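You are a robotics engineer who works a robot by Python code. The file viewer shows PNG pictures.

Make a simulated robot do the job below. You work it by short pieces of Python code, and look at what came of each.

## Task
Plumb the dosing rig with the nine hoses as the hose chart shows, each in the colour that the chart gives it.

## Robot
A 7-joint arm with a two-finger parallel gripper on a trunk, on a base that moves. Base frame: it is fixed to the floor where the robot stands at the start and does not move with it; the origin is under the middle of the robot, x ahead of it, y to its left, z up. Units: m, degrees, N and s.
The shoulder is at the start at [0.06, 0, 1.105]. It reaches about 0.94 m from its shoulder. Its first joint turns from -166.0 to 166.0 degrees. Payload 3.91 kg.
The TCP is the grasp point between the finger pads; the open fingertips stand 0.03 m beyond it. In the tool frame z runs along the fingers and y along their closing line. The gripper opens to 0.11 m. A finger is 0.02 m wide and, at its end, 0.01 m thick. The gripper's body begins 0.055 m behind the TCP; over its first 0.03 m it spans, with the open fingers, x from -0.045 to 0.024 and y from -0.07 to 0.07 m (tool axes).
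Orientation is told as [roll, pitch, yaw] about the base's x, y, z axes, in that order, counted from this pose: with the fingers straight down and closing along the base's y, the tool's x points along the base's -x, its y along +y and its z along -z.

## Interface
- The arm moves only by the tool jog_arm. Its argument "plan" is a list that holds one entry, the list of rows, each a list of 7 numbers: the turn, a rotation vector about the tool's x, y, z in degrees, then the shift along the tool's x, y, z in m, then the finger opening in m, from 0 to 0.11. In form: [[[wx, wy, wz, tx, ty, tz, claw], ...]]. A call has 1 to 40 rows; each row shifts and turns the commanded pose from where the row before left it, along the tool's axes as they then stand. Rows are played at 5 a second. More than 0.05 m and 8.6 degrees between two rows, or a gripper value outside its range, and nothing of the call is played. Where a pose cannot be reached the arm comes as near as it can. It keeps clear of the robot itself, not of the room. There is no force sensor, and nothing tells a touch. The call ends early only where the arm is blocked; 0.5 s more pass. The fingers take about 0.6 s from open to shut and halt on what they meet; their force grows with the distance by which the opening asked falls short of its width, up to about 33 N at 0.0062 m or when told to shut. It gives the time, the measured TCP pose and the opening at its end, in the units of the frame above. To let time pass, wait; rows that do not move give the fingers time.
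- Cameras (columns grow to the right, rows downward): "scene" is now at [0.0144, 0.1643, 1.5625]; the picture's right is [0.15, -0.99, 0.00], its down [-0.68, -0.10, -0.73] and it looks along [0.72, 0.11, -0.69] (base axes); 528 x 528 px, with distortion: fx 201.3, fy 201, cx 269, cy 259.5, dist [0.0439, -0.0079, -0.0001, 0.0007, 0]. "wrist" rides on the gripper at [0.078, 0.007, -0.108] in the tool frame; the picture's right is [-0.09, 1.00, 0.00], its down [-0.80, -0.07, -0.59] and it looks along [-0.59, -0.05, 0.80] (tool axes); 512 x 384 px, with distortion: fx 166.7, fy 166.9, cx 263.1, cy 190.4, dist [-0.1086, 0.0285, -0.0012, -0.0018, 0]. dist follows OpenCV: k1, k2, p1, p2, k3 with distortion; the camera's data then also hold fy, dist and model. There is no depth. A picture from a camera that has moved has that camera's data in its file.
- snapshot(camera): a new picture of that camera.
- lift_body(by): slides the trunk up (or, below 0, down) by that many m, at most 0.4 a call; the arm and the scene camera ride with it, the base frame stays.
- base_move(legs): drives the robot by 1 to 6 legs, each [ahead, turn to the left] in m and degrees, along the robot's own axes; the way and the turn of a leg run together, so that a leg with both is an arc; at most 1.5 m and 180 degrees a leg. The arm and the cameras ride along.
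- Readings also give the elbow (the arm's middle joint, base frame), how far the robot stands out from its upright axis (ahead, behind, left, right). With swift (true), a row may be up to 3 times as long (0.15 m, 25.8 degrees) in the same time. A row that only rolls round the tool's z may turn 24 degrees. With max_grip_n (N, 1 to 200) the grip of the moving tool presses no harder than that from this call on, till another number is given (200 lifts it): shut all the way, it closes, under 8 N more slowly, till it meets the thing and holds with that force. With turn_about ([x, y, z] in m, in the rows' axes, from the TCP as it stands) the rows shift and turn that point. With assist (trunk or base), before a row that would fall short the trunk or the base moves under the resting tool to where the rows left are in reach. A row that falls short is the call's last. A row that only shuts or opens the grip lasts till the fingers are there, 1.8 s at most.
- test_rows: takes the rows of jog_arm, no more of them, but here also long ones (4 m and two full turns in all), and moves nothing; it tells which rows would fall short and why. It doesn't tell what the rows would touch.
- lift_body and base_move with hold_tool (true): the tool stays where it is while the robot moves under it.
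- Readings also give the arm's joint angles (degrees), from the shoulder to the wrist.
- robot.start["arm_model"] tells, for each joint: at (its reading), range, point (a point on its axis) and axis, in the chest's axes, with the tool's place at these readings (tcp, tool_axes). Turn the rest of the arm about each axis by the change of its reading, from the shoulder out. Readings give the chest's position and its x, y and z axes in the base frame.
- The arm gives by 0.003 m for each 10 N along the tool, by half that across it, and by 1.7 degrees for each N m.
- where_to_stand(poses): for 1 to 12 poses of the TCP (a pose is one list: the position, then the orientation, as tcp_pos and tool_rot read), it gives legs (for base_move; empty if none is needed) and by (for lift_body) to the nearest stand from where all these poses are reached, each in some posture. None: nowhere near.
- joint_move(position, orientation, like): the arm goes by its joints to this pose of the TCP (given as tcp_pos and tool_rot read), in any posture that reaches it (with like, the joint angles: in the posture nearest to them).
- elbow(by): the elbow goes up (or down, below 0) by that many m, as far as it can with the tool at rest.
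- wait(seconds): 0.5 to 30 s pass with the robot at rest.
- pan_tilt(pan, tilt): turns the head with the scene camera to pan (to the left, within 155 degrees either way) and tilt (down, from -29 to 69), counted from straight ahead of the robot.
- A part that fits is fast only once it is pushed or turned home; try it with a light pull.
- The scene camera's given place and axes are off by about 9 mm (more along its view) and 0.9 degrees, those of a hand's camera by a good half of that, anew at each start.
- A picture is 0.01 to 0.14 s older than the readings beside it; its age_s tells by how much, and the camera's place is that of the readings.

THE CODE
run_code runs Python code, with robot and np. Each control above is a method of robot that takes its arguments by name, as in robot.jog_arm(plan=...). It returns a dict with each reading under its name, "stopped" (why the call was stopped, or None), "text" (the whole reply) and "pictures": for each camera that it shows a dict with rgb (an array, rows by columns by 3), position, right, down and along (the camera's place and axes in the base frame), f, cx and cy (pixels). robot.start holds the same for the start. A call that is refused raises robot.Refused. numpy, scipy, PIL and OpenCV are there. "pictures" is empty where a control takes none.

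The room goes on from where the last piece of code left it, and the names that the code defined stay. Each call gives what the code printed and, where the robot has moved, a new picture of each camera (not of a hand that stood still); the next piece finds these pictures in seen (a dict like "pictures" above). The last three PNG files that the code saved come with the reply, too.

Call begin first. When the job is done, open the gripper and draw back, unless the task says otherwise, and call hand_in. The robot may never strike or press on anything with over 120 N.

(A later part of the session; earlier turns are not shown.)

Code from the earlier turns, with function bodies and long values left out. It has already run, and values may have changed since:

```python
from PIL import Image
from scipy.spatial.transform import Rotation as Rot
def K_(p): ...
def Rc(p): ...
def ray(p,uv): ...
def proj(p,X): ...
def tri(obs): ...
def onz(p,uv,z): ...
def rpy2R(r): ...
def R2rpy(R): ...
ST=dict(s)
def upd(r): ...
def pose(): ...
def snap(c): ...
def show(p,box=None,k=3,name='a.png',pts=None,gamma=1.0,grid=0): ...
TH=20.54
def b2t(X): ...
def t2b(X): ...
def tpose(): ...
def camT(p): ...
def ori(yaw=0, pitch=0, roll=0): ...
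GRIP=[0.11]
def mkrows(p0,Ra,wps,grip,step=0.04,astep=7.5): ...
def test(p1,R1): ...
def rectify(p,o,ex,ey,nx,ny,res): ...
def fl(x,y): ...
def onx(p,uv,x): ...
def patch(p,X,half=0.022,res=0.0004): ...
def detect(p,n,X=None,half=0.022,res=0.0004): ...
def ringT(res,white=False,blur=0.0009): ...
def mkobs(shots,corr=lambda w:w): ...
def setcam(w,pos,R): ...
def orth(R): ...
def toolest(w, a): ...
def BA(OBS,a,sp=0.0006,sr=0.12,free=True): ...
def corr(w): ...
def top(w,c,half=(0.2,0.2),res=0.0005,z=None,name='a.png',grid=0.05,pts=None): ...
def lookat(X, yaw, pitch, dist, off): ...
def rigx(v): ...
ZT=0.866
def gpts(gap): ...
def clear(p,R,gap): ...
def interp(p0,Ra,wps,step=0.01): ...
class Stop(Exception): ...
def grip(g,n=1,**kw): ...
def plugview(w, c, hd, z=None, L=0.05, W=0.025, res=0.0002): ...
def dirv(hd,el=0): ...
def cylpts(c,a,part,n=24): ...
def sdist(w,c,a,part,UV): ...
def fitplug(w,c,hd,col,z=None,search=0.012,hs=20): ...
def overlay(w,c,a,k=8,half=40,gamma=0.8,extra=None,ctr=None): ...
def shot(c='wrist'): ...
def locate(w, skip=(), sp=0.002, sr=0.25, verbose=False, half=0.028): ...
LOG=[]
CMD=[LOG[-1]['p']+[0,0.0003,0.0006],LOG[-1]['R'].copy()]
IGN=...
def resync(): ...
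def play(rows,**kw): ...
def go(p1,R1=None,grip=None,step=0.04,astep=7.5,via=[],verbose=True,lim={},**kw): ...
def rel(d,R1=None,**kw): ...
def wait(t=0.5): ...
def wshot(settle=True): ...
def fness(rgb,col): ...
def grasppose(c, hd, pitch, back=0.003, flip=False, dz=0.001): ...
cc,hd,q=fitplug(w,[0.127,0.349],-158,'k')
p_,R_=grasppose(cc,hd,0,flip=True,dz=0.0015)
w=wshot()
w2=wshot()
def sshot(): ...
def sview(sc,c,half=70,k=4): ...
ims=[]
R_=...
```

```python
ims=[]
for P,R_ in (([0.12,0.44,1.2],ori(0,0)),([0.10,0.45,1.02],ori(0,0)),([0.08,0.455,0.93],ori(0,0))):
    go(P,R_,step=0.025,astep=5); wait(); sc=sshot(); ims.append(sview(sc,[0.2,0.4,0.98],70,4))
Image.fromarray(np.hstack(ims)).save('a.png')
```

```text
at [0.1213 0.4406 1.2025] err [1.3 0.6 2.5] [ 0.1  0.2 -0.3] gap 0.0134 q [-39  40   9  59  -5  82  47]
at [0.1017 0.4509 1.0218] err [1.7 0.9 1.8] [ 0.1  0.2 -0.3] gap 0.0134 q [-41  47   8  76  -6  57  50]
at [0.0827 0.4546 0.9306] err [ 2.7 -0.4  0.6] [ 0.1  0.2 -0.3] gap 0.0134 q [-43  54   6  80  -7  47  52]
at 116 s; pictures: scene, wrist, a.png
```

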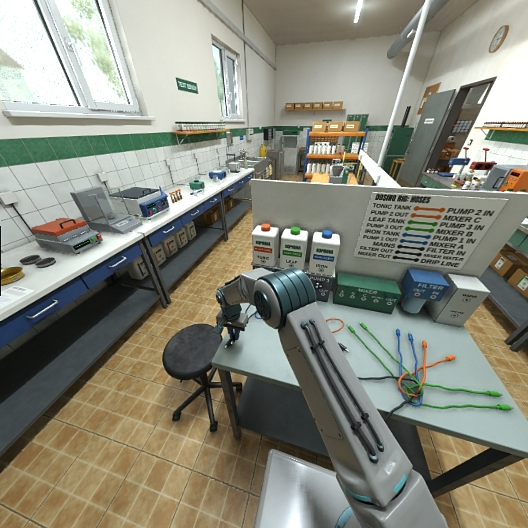

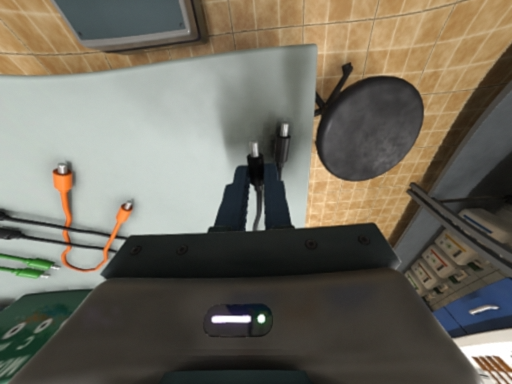

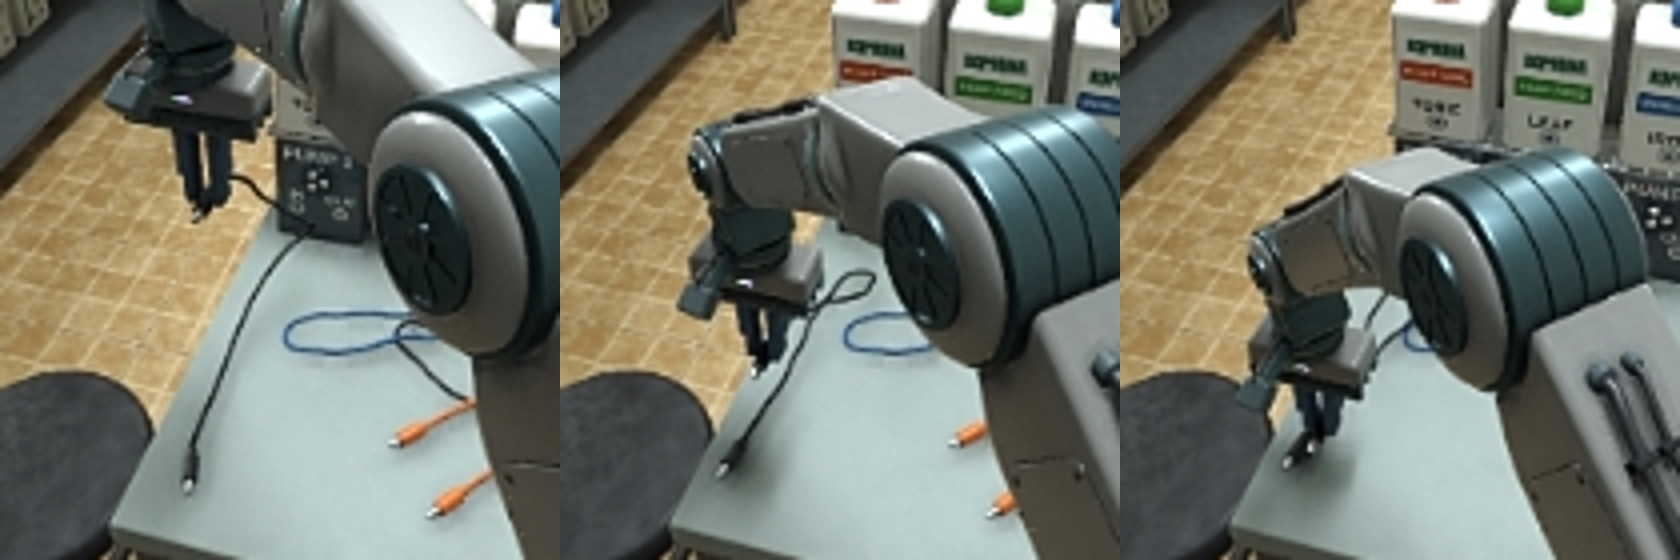

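```python
go([0.075,0.42,0.915],step=0.015); go([0.075,0.42,0.8975],step=0.01); grip(0.03); rel([0,0,0.06],step=0.02)
go([0.17,0.3,1.08],ori(0,0),grip=0.11); w=wshot(); top(w,(0.2,0.27),(0.22,0.27),0.0005,name='a.png')
```

```text
at [0.0765 0.4221 0.9166] err [1.5 2.1 1.6] [ 0.1  0.2 -0.3] gap 0.0134 q [-41  52   6  88  -7  41  51]
at [0.0766 0.421  0.9   ] err [1.6 1.  2.5] [ 0.1  0.2 -0.3] gap 0.0134 q [-42  53   6  88  -7  40  51]
gap 0.0302
at [0.0765 0.4205 0.9593] err [1.5 0.5 1.8] [ 0.1  0.2 -0.3] gap 0.0302 q [-41  47   6  88  -6  45  50]
at [0.1698 0.2989 1.0821] err [-0.2 -1.1  2.1] [ 0.2  0.1 -0.3] gap 0.11 q [-26  37   7  84  -5  59  34]
at 122 s; pictures: scene, wrist, a.png
```

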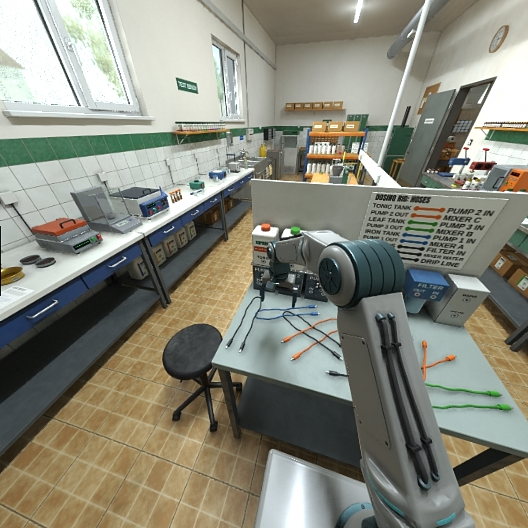

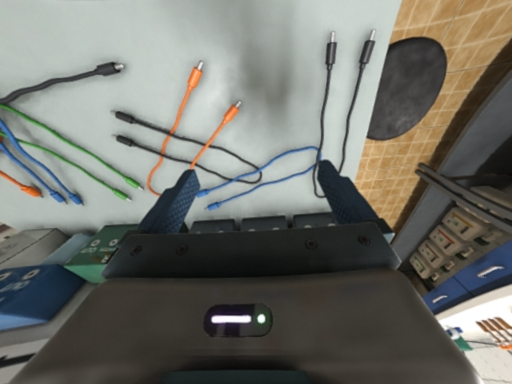

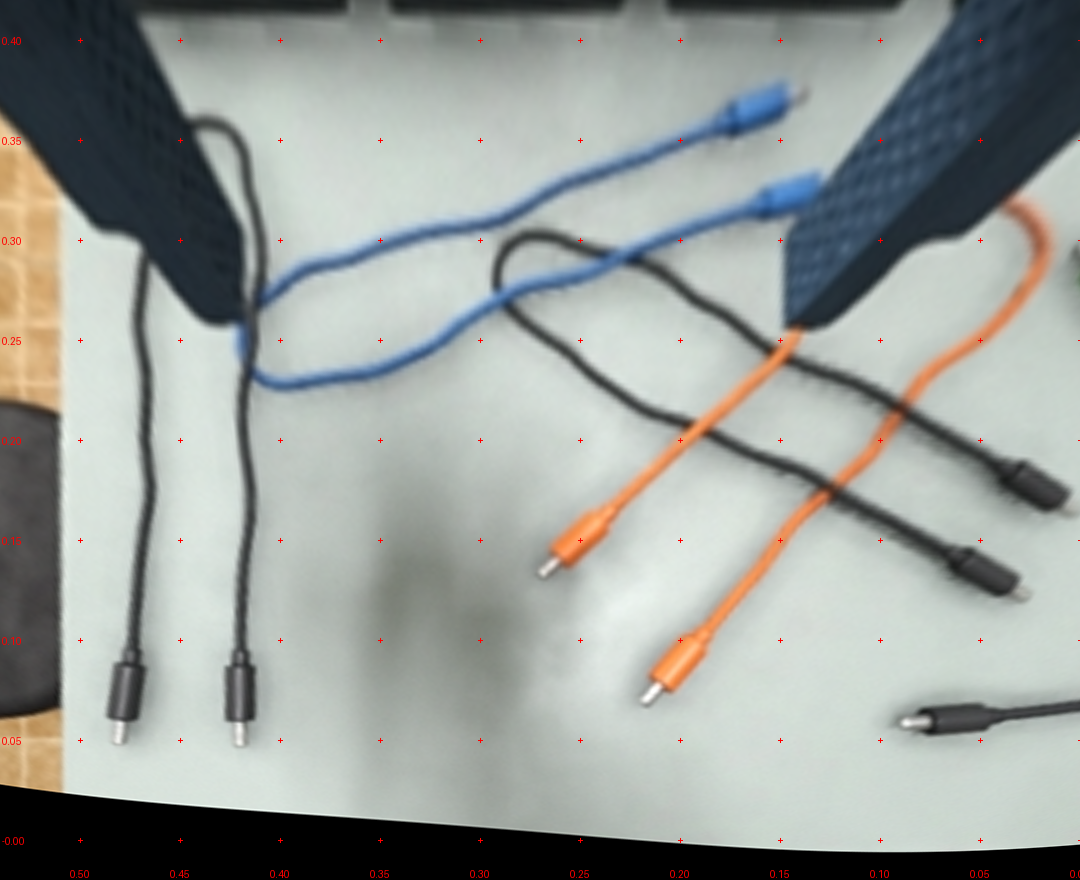

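```python
go([0.05,0.05,1.2],ori(0,10))
FV=[]
for pan in (40,150,-60,-150):
    upd(robot.pan_tilt(pan=pan,tilt=60)); FV.append(sshot())
ims=[np.array(top(f,(-0.5,0.1),(0.9,0.9),0.0025,z=0,name=None,grid=0.2)) for f in FV]
Image.fromarray(np.vstack([np.hstack(ims[:2]),np.hstack(ims[2:])])).save('a.png')
upd(robot.pan_tilt(pan=0,tilt=48))
print(b2t([*ST['robot x, y, heading'][:2],0]),ST['stands out'])
```

```text
at [0.0492 0.0492 1.2015] err [-0.8 -0.8  1.5] [ 0.3 -0.1  0. ] gap 0.11 q [ -7  -2   0 121  -1  52   7]
[-0.3902  0.012   0.    ] [0.474, 0.258, 0.258, 0.258]
at 136 s; pictures: scene, wrist, a.png
```

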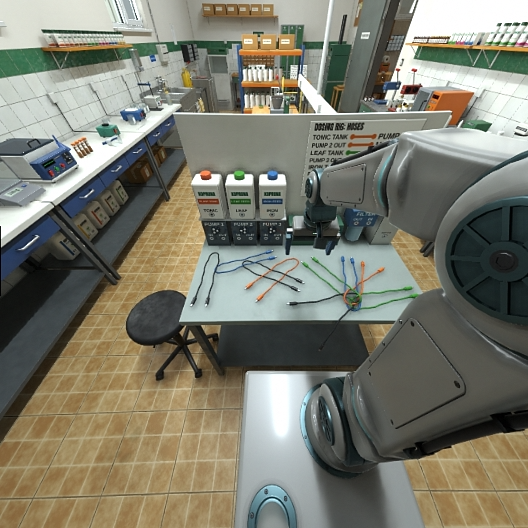

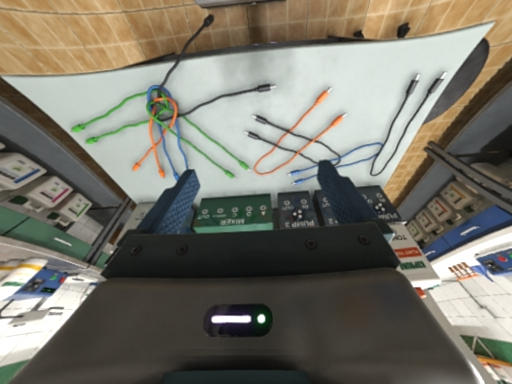

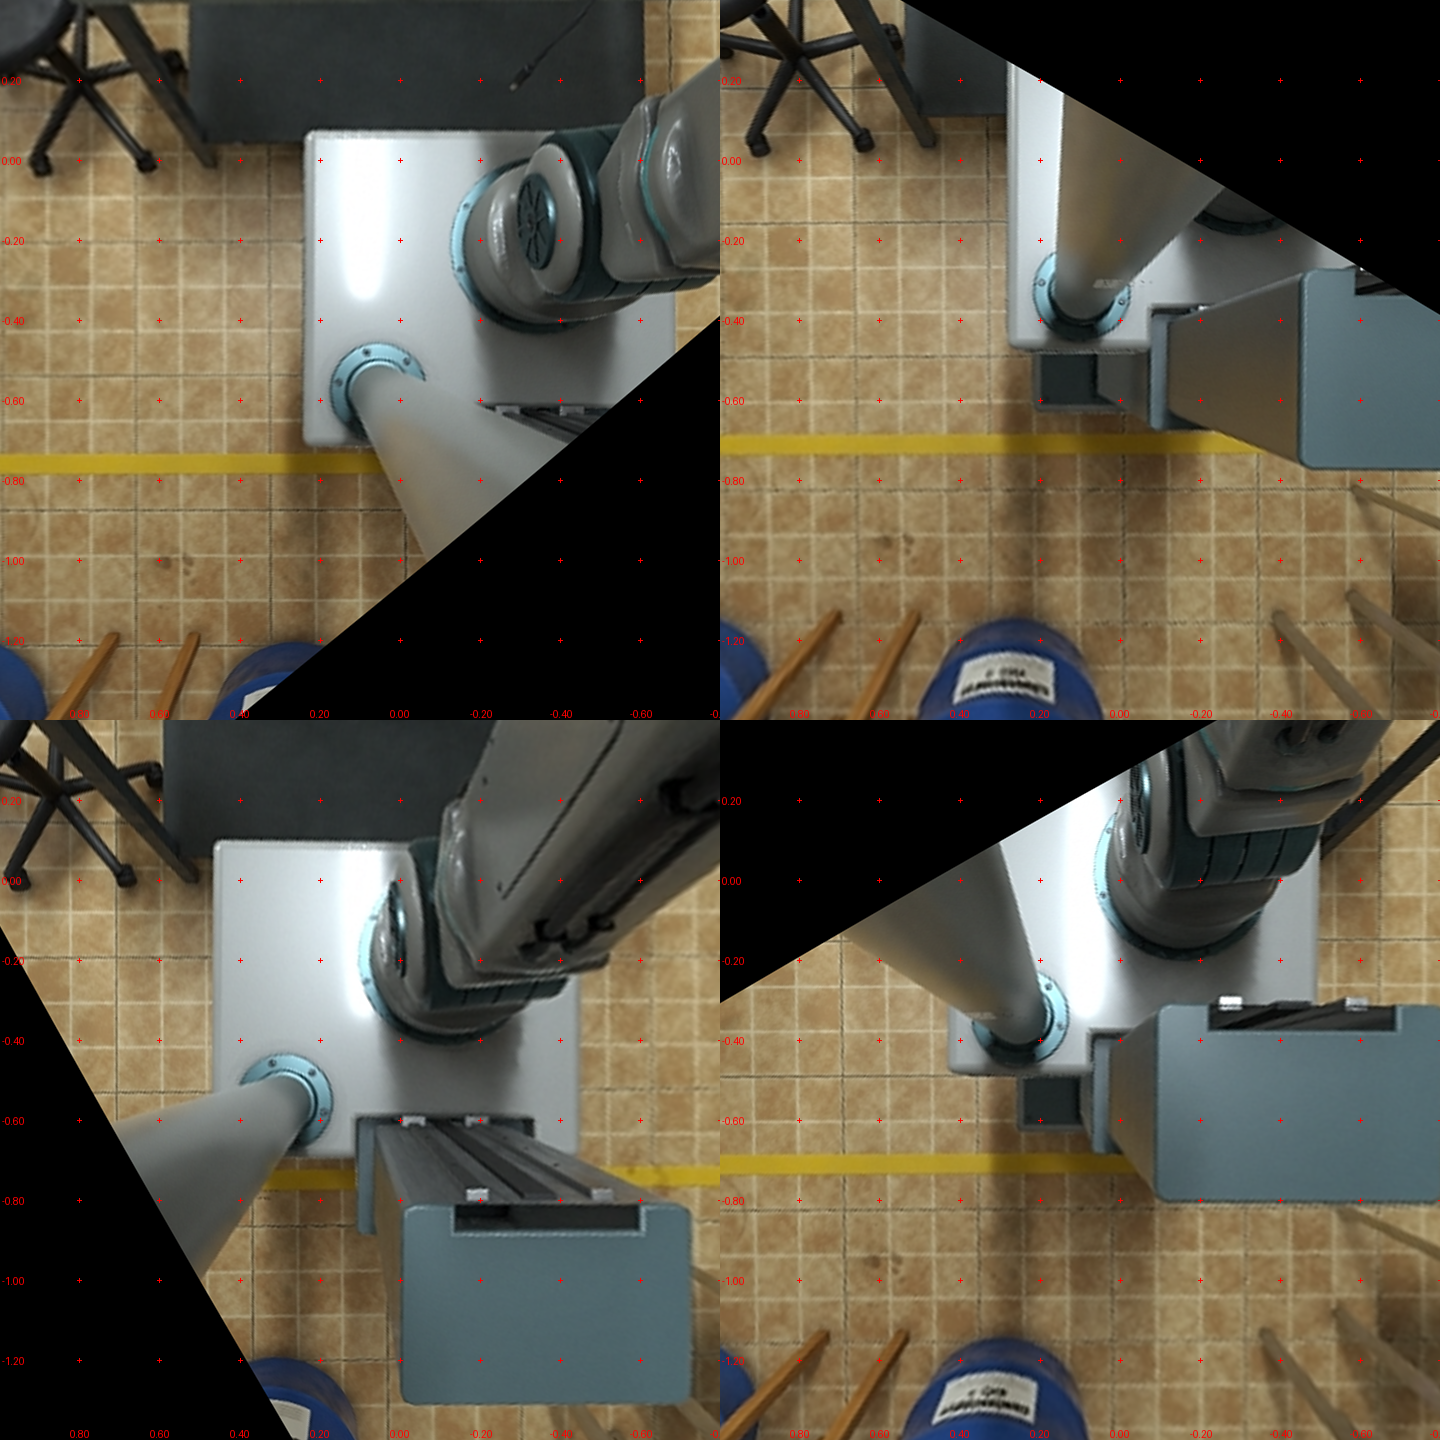

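```python
def basepose():
    x,y,h=ST['robot x, y, heading']; p=b2t([x,y,0]); return p[0],p[1],h-TH
def stand(v,u=-0.335):
    assert CMD[0][2]>1.1 and CMD[0][0]<0.12
    u0,v0,h0=basepose(); dv=v-v0
    ub=-0.53; ut=-0.41; a=np.degrees(np.arctan2(dv,ut-ub)); L=np.hypot(dv,ut-ub)
    upd(robot.base_move(legs=[[float(ub-u0),0],[0,float(a-h0)],[float(L),0],[0,float(-a)]]))
    u0,v0,h0=basepose()
    upd(robot.base_move(legs=[[0,float(-h0)],[float(u-u0),0]] if abs(h0)>1 else [[float(u-u0),0]]))
    wait(); resync(); print('base',np.round(basepose(),3),'tcp',CMD[0])
def trunk(z):
    upd(robot.lift_body(by=float(z-ST['chest position'][2]),hold_tool=True)); resync(); print('chest z',ST['chest position'][2],'tcp',CMD[0])
go([0.0,0.02,1.2],ori(0,10))
stand(0.18)
go([0.15,0.2,1.08],ori(0,30),grip=0.032); trunk(1.0)
for P in ([0.33,0.2,0.97],[0.33,0.36,0.97]):
    go(P,ori(0,30)); w=wshot(); q=locate(w,verbose=True); print('vis-cmd',(q['p']-CMD[0])*1e3,Rot.from_matrix(q['R']@CMD[1].T).as_rotvec(degrees=True))
```

```text
at [-0.0012  0.0204  1.2012] err [-1.2  0.4  1.2] [ 0.4 -0.  -0.2] gap 0.11 q [ -5 -10  -3 129  -1  52   2]
base [-0.335  0.181 -0.44 ] tcp [0.0562 0.1863 1.1998]
at [0.15   0.2005 1.0811] err [-0.   0.5  1.1] [-0.1  0.  -0.2] gap 0.0318 q [-11   8  -6 137 -13   5  17]
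chest z 0.9994 tcp [0.1502 0.2014 1.0819]
at [0.3287 0.1986 0.9695] err [-1.3 -1.4 -0.5] [-0.1  0.  -0.1] gap 0.0318 q [ -5  26  -2 101  -1  23   3]
located on ['A', 'B', 'C', 'P2in', 'P2out', 'P3in', 'P3out', 'P1in', 'P1out', 'W'] dx [ 0.   -0.14  0.07 -0.02 -0.04 -0.03] rms 0.052
vis-cmd [-1.3932 -1.433  -1.1482] [-0.1181 -0.0233 -0.1238]
at [0.3291 0.36   0.9704] err [-0.9  0.   0.4] [-0.2  0.  -0.1] gap 0.0318 q [-29  30 -12  94  -8  28  26]
located on ['A', 'P2out', 'P3in', 'P3out', 'P1in'] dx [-0.36 -0.88 -0.58  0.   -0.03 -0.03] rms 0.025
vis-cmd [-1.1525 -0.3836 -0.8863] [-0.0955 -0.0198 -0.1259]
at 155 s; pictures: scene, wrist
```

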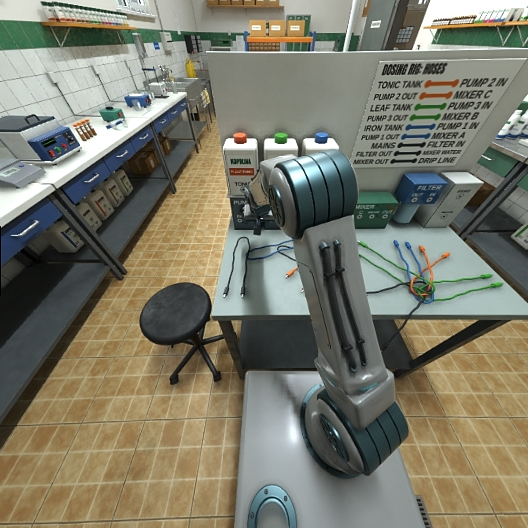

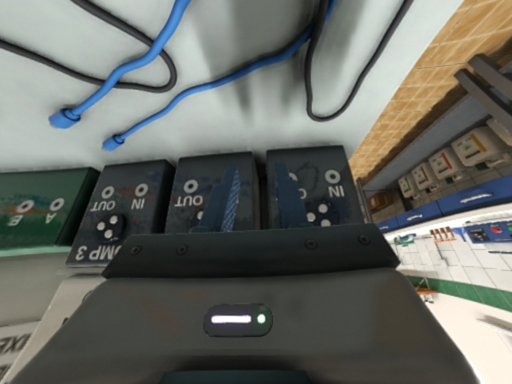

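```python
CMD[0]=CMD[0]+[-0.0012,-0.0008,-0.0008]; CMD[1]=Rot.from_rotvec([-0.1,-0.02,-0.12],degrees=True).as_matrix()@CMD[1]
def near(a,ref): return (a-ref+180)%360-180+ref
def hover(c,hd,col,pitch=0,flip=False,op=0.032,h=0.05,z=None,search=0.012,hs=20,name='a.png',via=[]):
    c=np.array([c[0],c[1],ZT+0.007 if z is None else z]); p_,R_=grasppose(c,hd,pitch,flip=flip)
    p_=p_+[0,0,h]
    if np.linalg.norm((CMD[0]-p_)[:2])>0.03 and not via: via=[(np.r_[p_[:2],max(p_[2],min(CMD[0][2],0.99))],R_)]
    go(p_,R_,grip=op,via=via)
    w=wshot(); cc,hd2,q=fitplug(w,c,hd,col,z=z,search=search,hs=hs); print('plug',cc,round(hd2,1),'q',round(q,2))
    if name: overlay(w,cc,dirv(hd2),k=5,half=50).save(name)
    return w,cc,hd2
def descend(cc,hd,pitch=0,flip=False,dz=0.001,back=0.003):
    p_,R_=grasppose(cc,hd,pitch,flip=flip,dz=dz,back=back)
    go(p_,R_,step=0.012,via=[(p_+[0,0,0.025],R_)]); return wshot()
go([0.28,0.2,1.0],ori(-30,10))
w,cc,hd=hover([0.32,0.145],-72,'b',pitch=10)
```

```text
at [0.2813 0.2013 1.0005] err [1.3 1.3 0.5] [ 0.1 -0.2  0.1] gap 0.0318 q [-17  26 -16  92   2  54  31]
at [0.3181 0.1521 0.9479] err [ 0.4 -0.  -0.4] [0.2 0.2 0.2] gap 0.0318 q [-17  39 -26  82   8  59  65]
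plug [0.3186 0.1486 0.873 ] -72.0 q 0.89
at 159 s; pictures: scene, wrist, a.png
```

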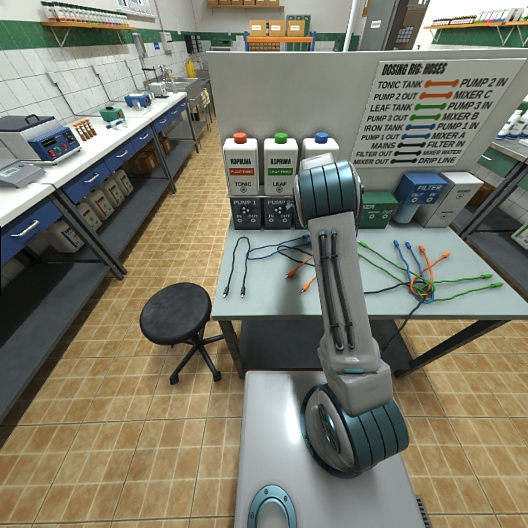

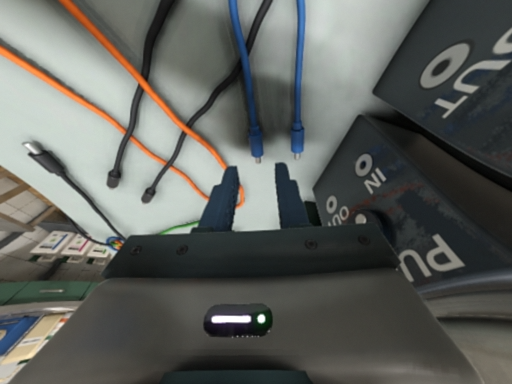

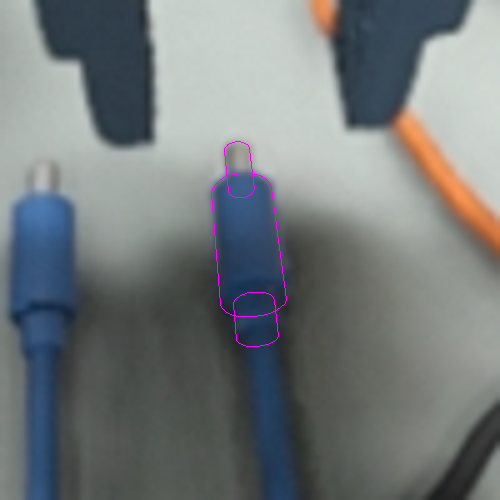

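```python
w=descend(cc,hd,10); grip(0.0)
rel([0,0,0.015]); rel(0.05*dirv(-90)+[-0.02,0,0.03],step=0.015)
upd(robot.pan_tilt(pan=5,tilt=45))
ims=[]
for P,R_ in (([0.27,0.15,1.15],ori(-60,10)),([0.27,0.25,1.28],ori(-30,10)),([0.29,0.33,1.28],ori(0,10))):
    go(P,R_,step=0.025,astep=5,assist='trunk'); wait(); sc=sshot(); ims.append(sview(sc,[0.2,0.3,1.0],70,4))
Image.fromarray(np.hstack(ims)).save('a.png')
```

```text
at [0.3178 0.157  0.8975] err [ 1.5  1.3 -0.8] [0.2 0.2 0.4] gap 0.0318 q [-17  42 -24  85   8  53  66]
gap 0.0135
at [0.3177 0.1558 0.9138] err [1.4 0.1 0.5] [0.2 0.2 0.4] gap 0.0135 q [-18  41 -25  84   8  55  66]
at [0.2973 0.107  0.9447] err [1.  1.3 1.4] [0.2 0.2 0.4] gap 0.0135 q [-14  36 -26  87   7  55  60]
at [0.2706 0.1496 1.1505] err [ 0.6 -0.4  0.5] [ 0.  -0.1  0.2] gap 0.0135 q [-17  23 -25  72   2  81  54]
at [0.2716 0.2494 1.28  ] err [ 1.6 -0.6  0. ] [-0.1 -0.1 -0. ] gap 0.0135 q [-18  28 -17  41   3 103  34]
at [0.2904 0.3274 1.2795] err [ 0.4 -2.6 -0.5] [0.3 0.  0.4] gap 0.0135 q [-18  40 -11  19   6 112  12]
at 172 s; pictures: scene, wrist, a.png
```

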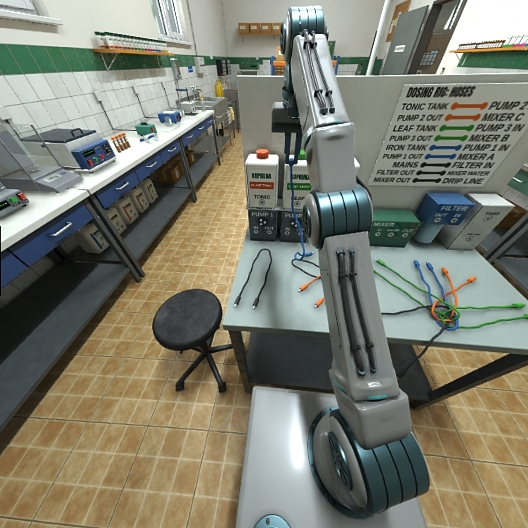

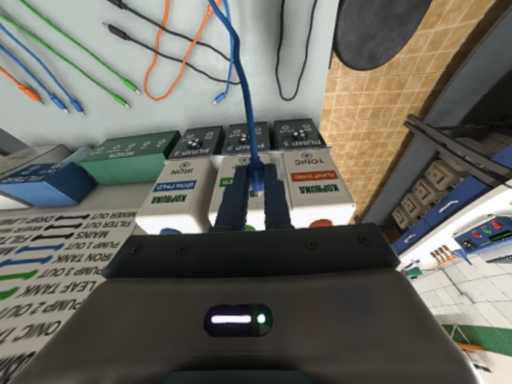

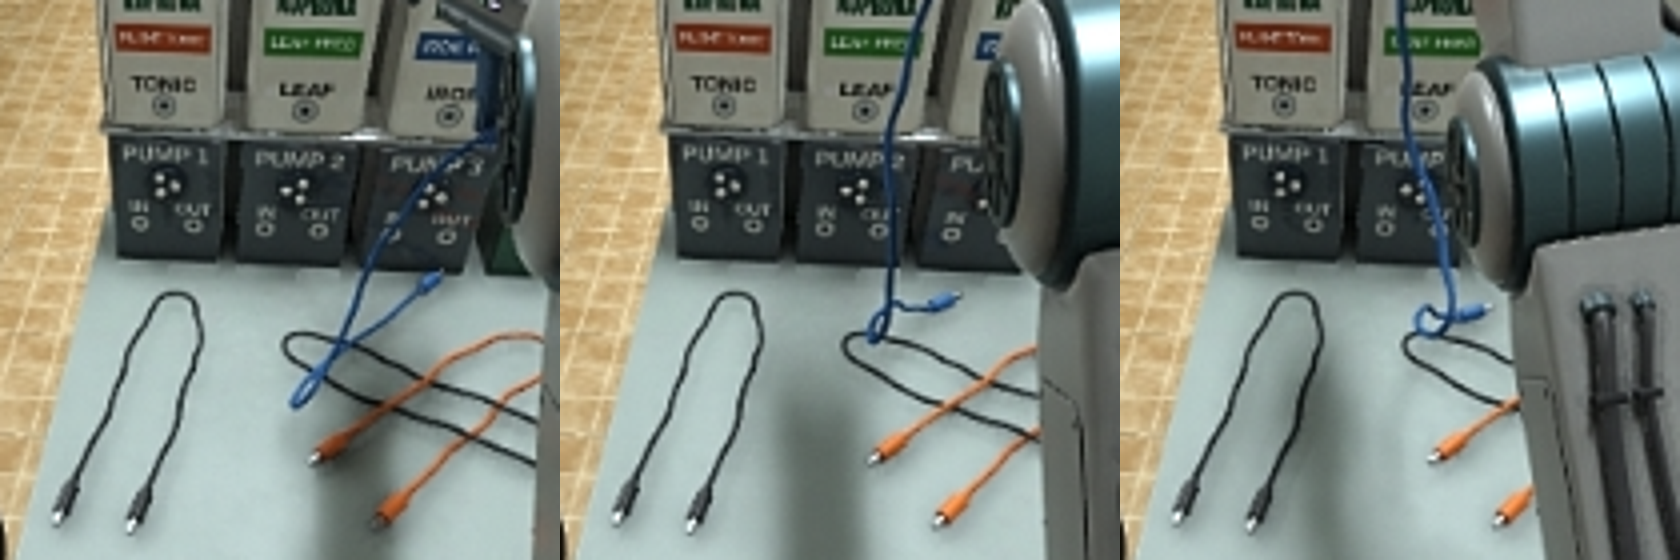

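```python
ims=[]
for P,R_ in (([0.29,0.46,1.36],ori(10,40)),([0.31,0.42,1.15],ori(5,20)),([0.33,0.34,1.0],ori(0,10))):
    go(P,R_,step=0.025,astep=5,assist='trunk'); wait(); sc=sshot(); ims.append(sview(sc,[0.2,0.35,1.0],70,4))
Image.fromarray(np.hstack(ims)).save('a.png')
```

```text
at [0.29   0.4582 1.3619] err [-0.  -1.8  1.9] [-0.1  0.3 -0. ] gap 0.0135 q [-35  31 -13  29  -4  83  15]
at [0.3096 0.4196 1.1522] err [-0.4 -0.4  2.2] [ 0.1  0.2 -0. ] gap 0.0135 q [-31  29 -11  62   0  70  17]
at [0.3307 0.3396 1.0011] err [ 0.7 -0.4  1.1] [0.2 0.1 0.1] gap 0.0135 q [-24  36 -13  75   6  61  11]
at 182 s; pictures: scene, wrist, a.png
```

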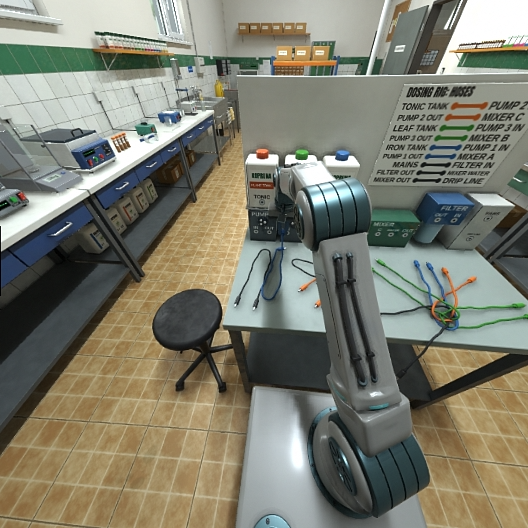

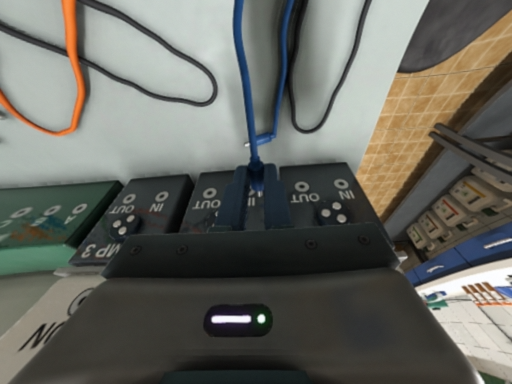

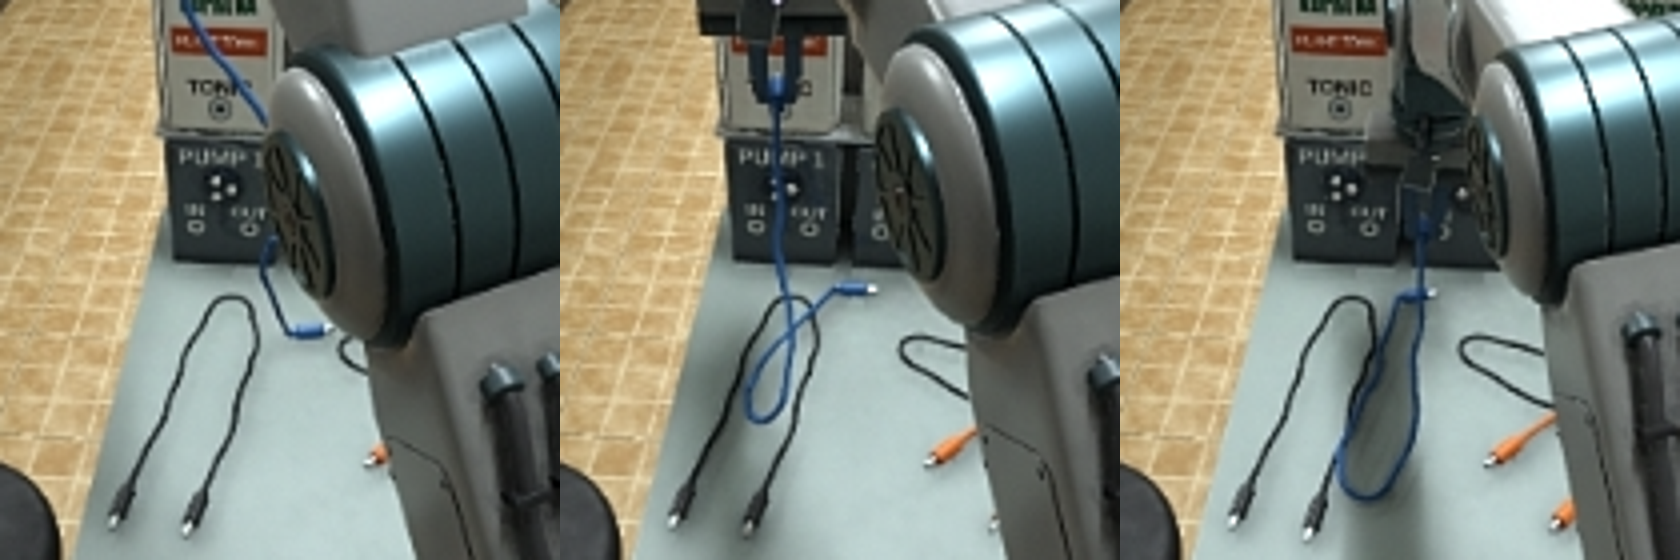

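```python
def putdown(c,hd,pitch,flip=False,op=0.03,up=0.05,step=0.02):
    p_,R_=grasppose([c[0],c[1],ZT+0.007],hd,pitch,flip=flip,dz=0.0015)
    go(p_,R_,via=[(p_+[0,0,0.015],R_)],step=step); grip(op); rel([0,0,up],step=0.02)
go([0.29,0.335,0.93],ori(0,10),step=0.015)
putdown([0.285,0.325],0,10)
go([0.27,0.35,1.0],ori(0,10),grip=0.09); w=wshot(); top(w,(0.25,0.33),(0.17,0.2),0.0005,name='a.png')
```

```text
at [0.2897 0.3344 0.9297] err [-0.3 -0.6 -0.3] [0.2 0.  0.1] gap 0.0135 q [-26  34 -12  91   6  47  11]
at [0.2772 0.3257 0.9099] err [-0.3  0.7 11.1] [ 0.4 -0.5  0.1] gap 0.0137 q [-25  33 -12  96   6  42  11]
gap 0.0305
at [0.2764 0.3244 0.9501] err [-1.1 -0.6  1.3] [ 0.2  0.2 -0. ] gap 0.0305 q [-25  30 -12  93   5  48  11]
at [0.2711 0.3504 1.002 ] err [1.1 0.4 2. ] [ 0.2  0.1 -0. ] gap 0.0899 q [-28  27 -13  89   4  55  15]
at 188 s; pictures: scene, wrist, a.png
```

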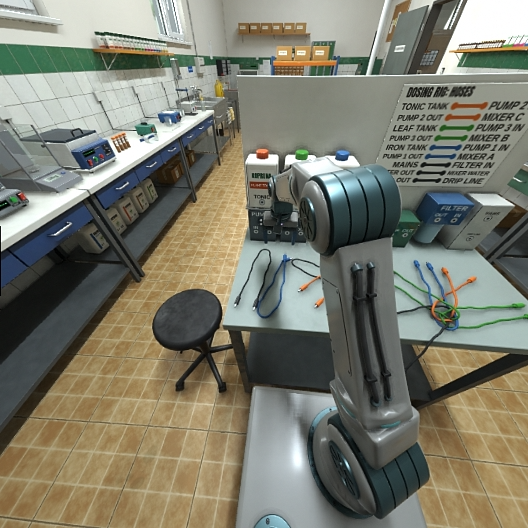

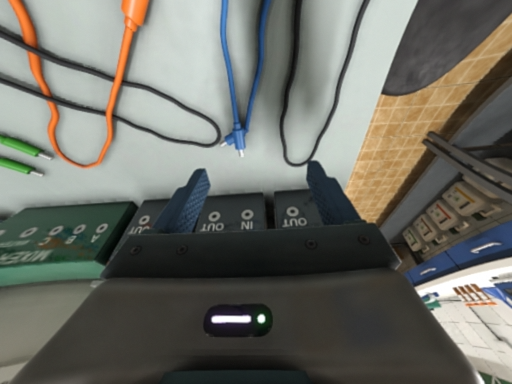

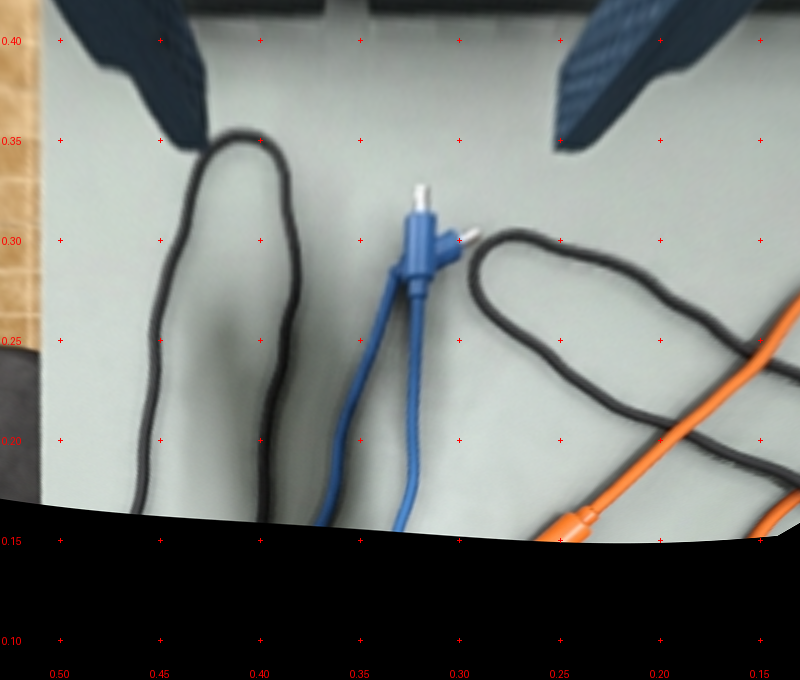

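```python
w,cc,hd=hover([0.292,0.321],0,'b',pitch=10,z=0.886,h=0.06,op=0.03)
p_,R_=grasppose([cc[0],cc[1],0.873],0,10); p_[2]+=0.0155
go(p_,R_,step=0.01); grip(0); rel([0,0,0.03]); go([0.335,0.275,0.93],step=0.015)
w=wshot(); show(w,(156,40,356,220),4,None).rotate(180).save('b.png')
```

```text
at [0.2871 0.3202 0.959 ] err [ 0.3 -0.8  0.7] [ 0.2  0.1 -0. ] gap 0.0299 q [-24  31 -12  90   5  50  10]
plug [0.2874 0.3239 0.886 ] -1.7 q 0.7
at [0.2809 0.3232 0.9134] err [ 0.9 -0.7 -0.4] [ 0.2  0.1 -0. ] gap 0.0299 q [-24  33 -12  94   6  44  11]
gap 0.0126
at [0.2804 0.3246 0.9445] err [0.5 0.7 0.7] [ 0.2  0.2 -0. ] gap 0.0126 q [-24  31 -12  93   5  47  11]
at [0.3363 0.2763 0.9307] err [1.3 1.3 0.7] [ 0.2  0.1 -0. ] gap 0.0126 q [-18  38 -12  82   8  50   3]
at 194 s; pictures: scene, wrist, a.png, b.png
```

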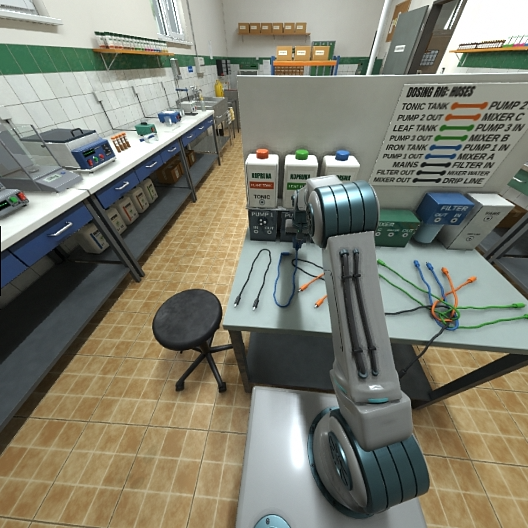

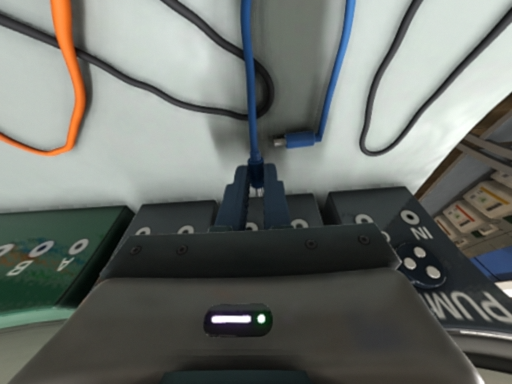

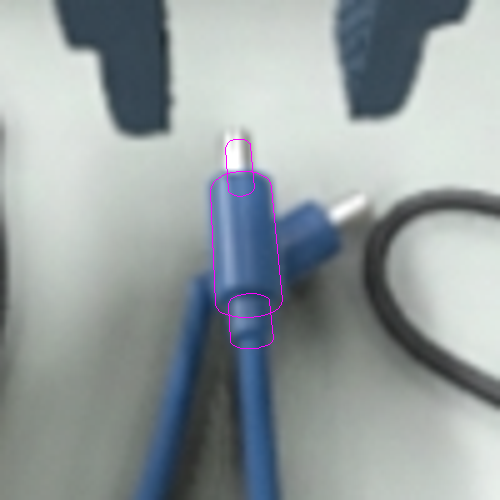

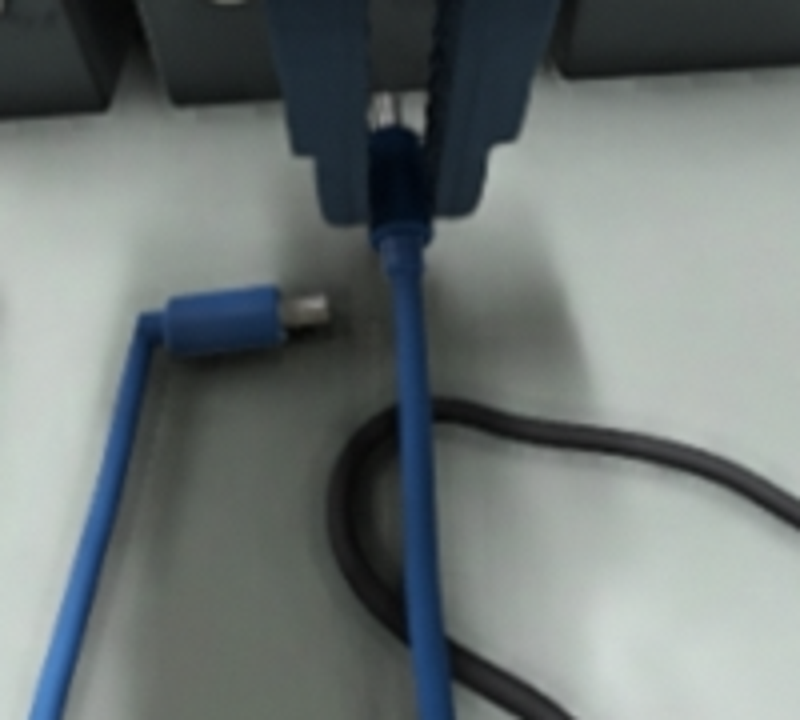

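```python
def tbl(w,uv,z=None): return onz(w,uv,ZT+0.007 if z is None else z)
def plugfrom(w,back,tip):
    a,b=tbl(w,back),tbl(w,tip); d=b-a; return (a+b)/2,np.degrees(np.arctan2(d[1],d[0]))
c1,h1=plugfrom(w,(314,139),(286,141)); print(c1,h1)
putdown([0.345,0.265],0,10)
w,cc,hd=hover(c1,h1,'b',pitch=30,h=0.045,op=0.03,search=0.02)
```

```text
[0.3298 0.3205 0.873 ] -89.40227966480197
at [0.337  0.2658 0.901 ] err [-0.5  0.8  2.2] [0.3 0.1 0. ] gap 0.0126 q [-17  40 -12  84   9  47   2]
gap 0.0304
at [0.3375 0.265  0.9502] err [0.1 0.  1.4] [ 0.3 -0.   0. ] gap 0.0304 q [-17  37 -12  81   8  53   3]
Traceback (most recent call last):
  File "code30", line 7, in <module>
    w,cc,hd=hover(c1,h1,'b',pitch=30,h=0.045,op=0.03,search=0.02)
            ~~~~~^^^^^^^^^^^^^^^^^^^^^^^^^^^^^^^^^^^^^^^^^^^^^^^^
  File "code25", line 8, in hover
    go(p_,R_,grip=op,via=via)
    ~~^^^^^^^^^^^^^^^^^^^^^^^
  File "code18", line 25, in go
    if c[k]<min(L[k],c0[k]-0.0005): raise Stop(f'clearance {k} {c[k]:.4f} at {p}')
                                    ^^^^^^^^^^^^^^^^^^^^^^^^^^^^^^^^^^^^^^^^^^^^^^
Stop: clearance br 0.0073 at [0.3329 0.3073 0.9488]
at 196 s; pictures: scene, wrist
```

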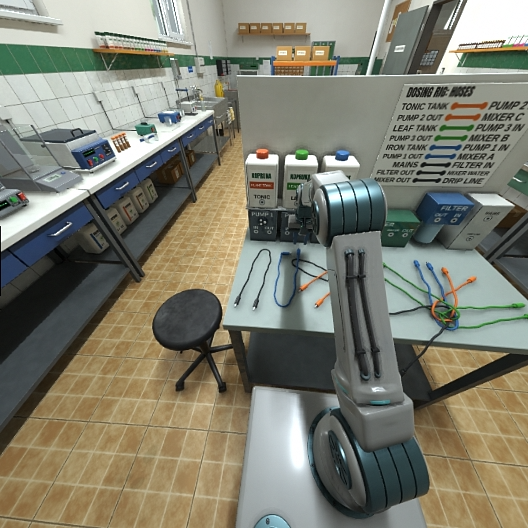

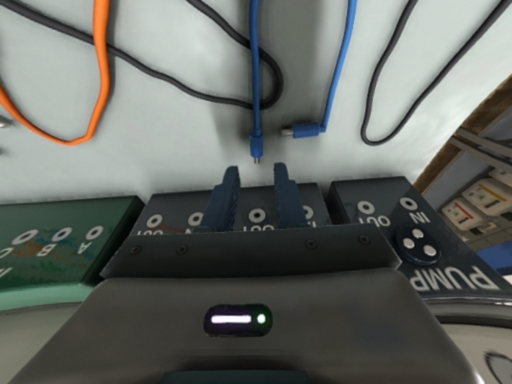

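```python
w=wshot(); cc,hd,q=fitplug(w,c1,h1,'b',search=0.02); print(cc,hd,q)
p_,R_=grasppose(cc,-62,15,back=0.0,dz=0.0015)
go(p_+[0,0,0.04],R_,grip=0.04,via=[(np.array([0.31,0.3,0.96]),ori(-30,15))]); go(p_,step=0.012)
grip(0.02); grip(0.0); rel([0,0,0.012]); w=wshot(); show(w,(196,110,316,220),5,None).rotate(180).save('a.png')
putdown([0.335,0.352],0,15,step=0.012)
w,cc,hd=hover([0.335,0.352],0,'b',pitch=30,h=0.045,op=0.03,name='b.png')
```

```text
[0.3305 0.3191 0.873 ] -84.49990605042028 0.7832189798355103
at [0.328  0.3255 0.939 ] err [ 0.7  0.3 -0.1] [0.3 0.3 0.1] gap 0.0407 q [-38  45 -33  75   9  62  72]
at [0.3269 0.3254 0.9011] err [-0.4  0.1  2. ] [0.1 0.2 0.2] gap 0.0407 q [-38  48 -32  78  10  57  72]
gap 0.0207
gap 0.0
at [0.3283 0.3254 0.9116] err [1.1 0.1 0.5] [0.1 0.2 0.2] gap 0.0 q [-38  47 -32  76  10  58  72]
at [0.3257 0.3515 0.9002] err [ 0.7 -0.5  1.1] [-0.2  0.2  0. ] gap 0.0 q [-25  39 -11  87   3  40  15]
gap 0.0299
at [0.3231 0.3515 0.9505] err [-2.  -0.5  1.4] [-0.2  0.1  0. ] gap 0.0299 q [-25  36 -11  84   3  47  15]
at [0.318  0.3534 0.9432] err [0.4 1.4 0.2] [0.1 0.  0.1] gap 0.0299 q [-32  31 -17  98  -3  23  22]
plug [0.3592 0.3226 0.873 ] -55.4 q 0.23
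at 208 s; pictures: scene, wrist, a.png, b.png
```

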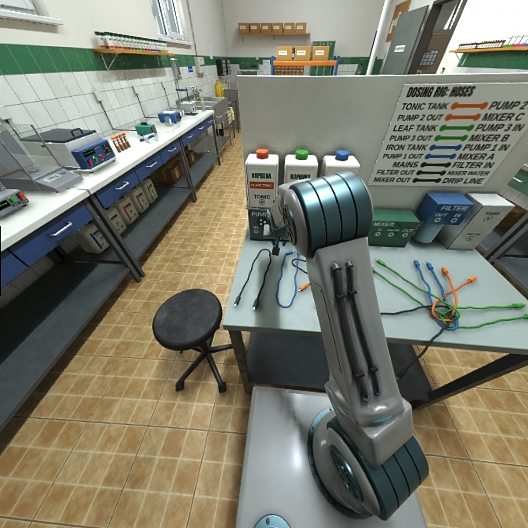

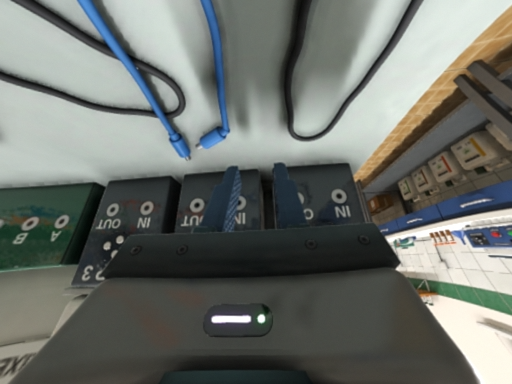

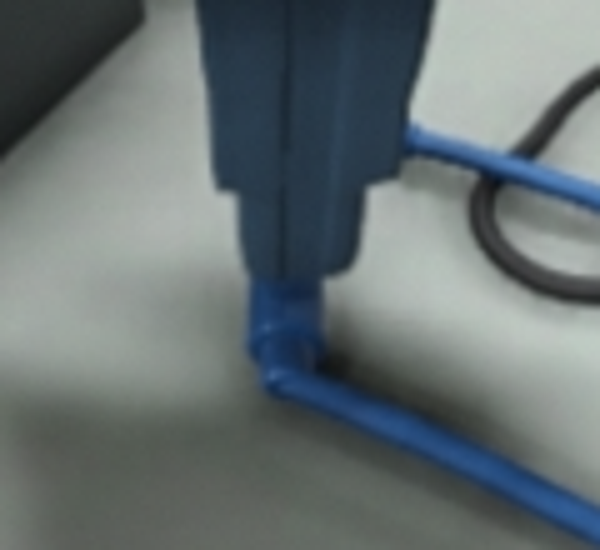

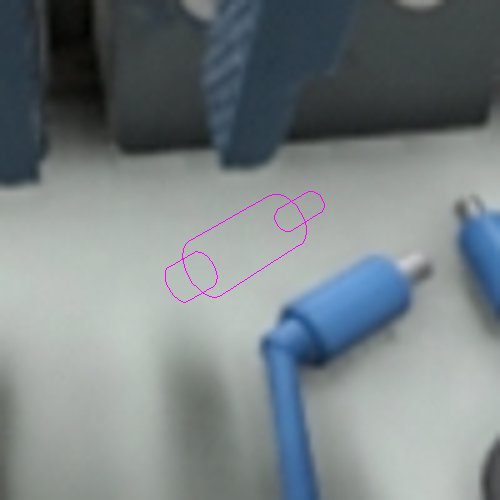

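```python
def touch(u,v,pitch,zs):
    go([u,v,zs[0]+0.02],ori(0,pitch),grip=0.016,verbose=False)
    for z in zs:
        go([u,v,z],verbose=False,lim=dict(ft=-0.02),step=0.01); w=wshot(); q=locate(w)
        print(f'cmd {z:.4f} read {w["tp"][2]-z:+.4f}', 'vis',np.round((q['p']-CMD[0])*1e3,1) if q else None, np.round(Rot.from_matrix(q['R']@CMD[1].T).as_rotvec(degrees=True),2) if q else None)
        if w['tp'][2]-z>0.0045: break
    rel([0,0,0.03],verbose=False)
touch(0.31,0.35,30,np.arange(0.901,0.887,-0.0012))
touch(0.33,0.35,10,np.arange(0.901,0.887,-0.0012))
```

```text
cmd 0.9010 read +0.0007 vis None None
cmd 0.8998 read +0.0010 vis None None
cmd 0.8986 read +0.0013 vis None None
cmd 0.8974 read +0.0014 vis None None
cmd 0.8962 read +0.0018 vis None None
cmd 0.8950 read +0.0015 vis None None
cmd 0.8938 read +0.0015 vis None None
cmd 0.8926 read +0.0008 vis None None
cmd 0.8914 read +0.0014 vis None None
cmd 0.8902 read +0.0010 vis None None
cmd 0.8890 read +0.0025 vis None None
cmd 0.8878 read +0.0037 vis None None
cmd 0.9010 read +0.0016 vis None None
cmd 0.8998 read +0.0011 vis None None
cmd 0.8986 read +0.0019 vis None None
cmd 0.8974 read +0.0005 vis None None
cmd 0.8962 read +0.0019 vis None None
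cmd 0.8950 read +0.0018 vis None None
cmd 0.8938 read +0.0019 vis None None
cmd 0.8926 read +0.0011 vis None None
cmd 0.8914 read +0.0015 vis None None
cmd 0.8902 read +0.0025 vis None None
cmd 0.8890 read +0.0032 vis None None
cmd 0.8878 read +0.0044 vis None None
at 235 s; pictures: scene, wrist
```

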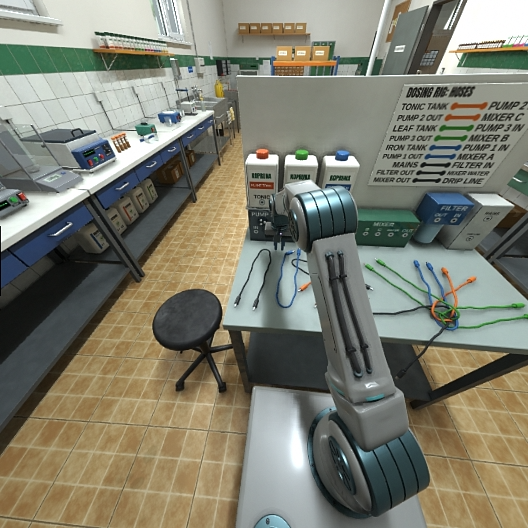

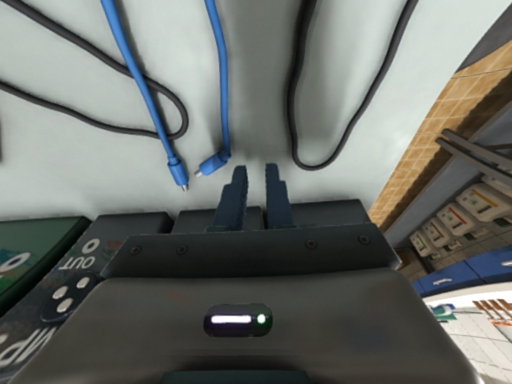

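```python
CMD[0]=CMD[0]+[0,0,0.0013]
FL,FA=0.0253,0.0075
def gpts(gap):
    P=[[x,s_*(gap/2+t),z] for x in(-1,1) for s_ in(-1,1) for t,z in((0,FL),(.01,FL),(.016,0.005))]
    P=[[x*(FA if z>.01 else .012),y,z] for x,y,z in P]; nf=len(P)
    P+=[[x,y,z] for x in(-.028,.024) for y in(-.073,.073) for z in(-.055,-.125)]
    P+=[[-.045,y,z] for y in(-.04,.04) for z in(-.065,-.125)]
    P+=[[0.076+x,0.011+y,-0.105+z] for x in(-.022,.022) for y in(-.02,.02) for z in(-.022,.018)]
    P+=[[.055*np.cos(a),.055*np.sin(a),z] for a in np.arange(8)*np.pi/4 for z in(-.16,-.25)]
    return np.array(P),nf
def grasppose(c,hd,pitch,back=0.003,flip=False,dz=0.0007):
    R=ori(hd+(180 if flip else 0),pitch); t=np.radians(abs(pitch)); zt=c[2]-0.007+dz+FL*np.cos(t)+FA*np.sin(t)
    g=np.array(c)-back*dirv(hd); s_=(zt-g[2])/np.cos(t)
    return g-s_*R[:,2],R
def descend(cc,hd,pitch=0,flip=False,dz=0.0007,back=0.003,op=None):
    p_,R_=grasppose(cc,hd,pitch,flip=flip,dz=dz,back=back)
    go(p_,R_,step=0.012,via=[(p_+[0,0,0.025],R_)],lim=dict(ft=-0.001),grip=op); return wshot()
def close():
    grip(0.0)
    if ST['finger_gap']<0.003: raise Stop('nothing in the grip')
w=wshot(); c1,h1=plugfrom(w,(222,157),(203,169)); print(c1,h1); cc,hd,q=fitplug(w,c1,h1,'b'); print(cc,hd,q)
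print(clear(*grasppose(cc,hd,30),0.03))
rel([0,0,0.03])
w,cc,hd=hover(cc,hd,'b',pitch=30,h=0.04,op=0.028)
```

```text
[0.3366 0.3048 0.873 ] -61.62283132820843
[0.3362 0.3052 0.873 ] -58.38266389580116 0.8420217633247375
{'ft': np.float64(0.0007000000000000339), 'bt': np.float64(0.05270465284499248), 'fr': np.float64(0.05406355068951457), 'br': np.float64(0.026760855365818625)}
at [0.3304 0.3506 0.9491] err [ 0.4  0.6 -0. ] [ 0.1  0.3 -0. ] gap 0.016 q [-23  39 -10  78   4  54  14]
at [0.3292 0.3181 0.9321] err [ 0.5  0.8 -0.3] [ 0.1 -0.   0.2] gap 0.0282 q [-46  46 -38  81  -3  52  79]
plug [0.3347 0.307  0.873 ] -58.8 q 0.76
at 239 s; pictures: scene, wrist, a.png
```

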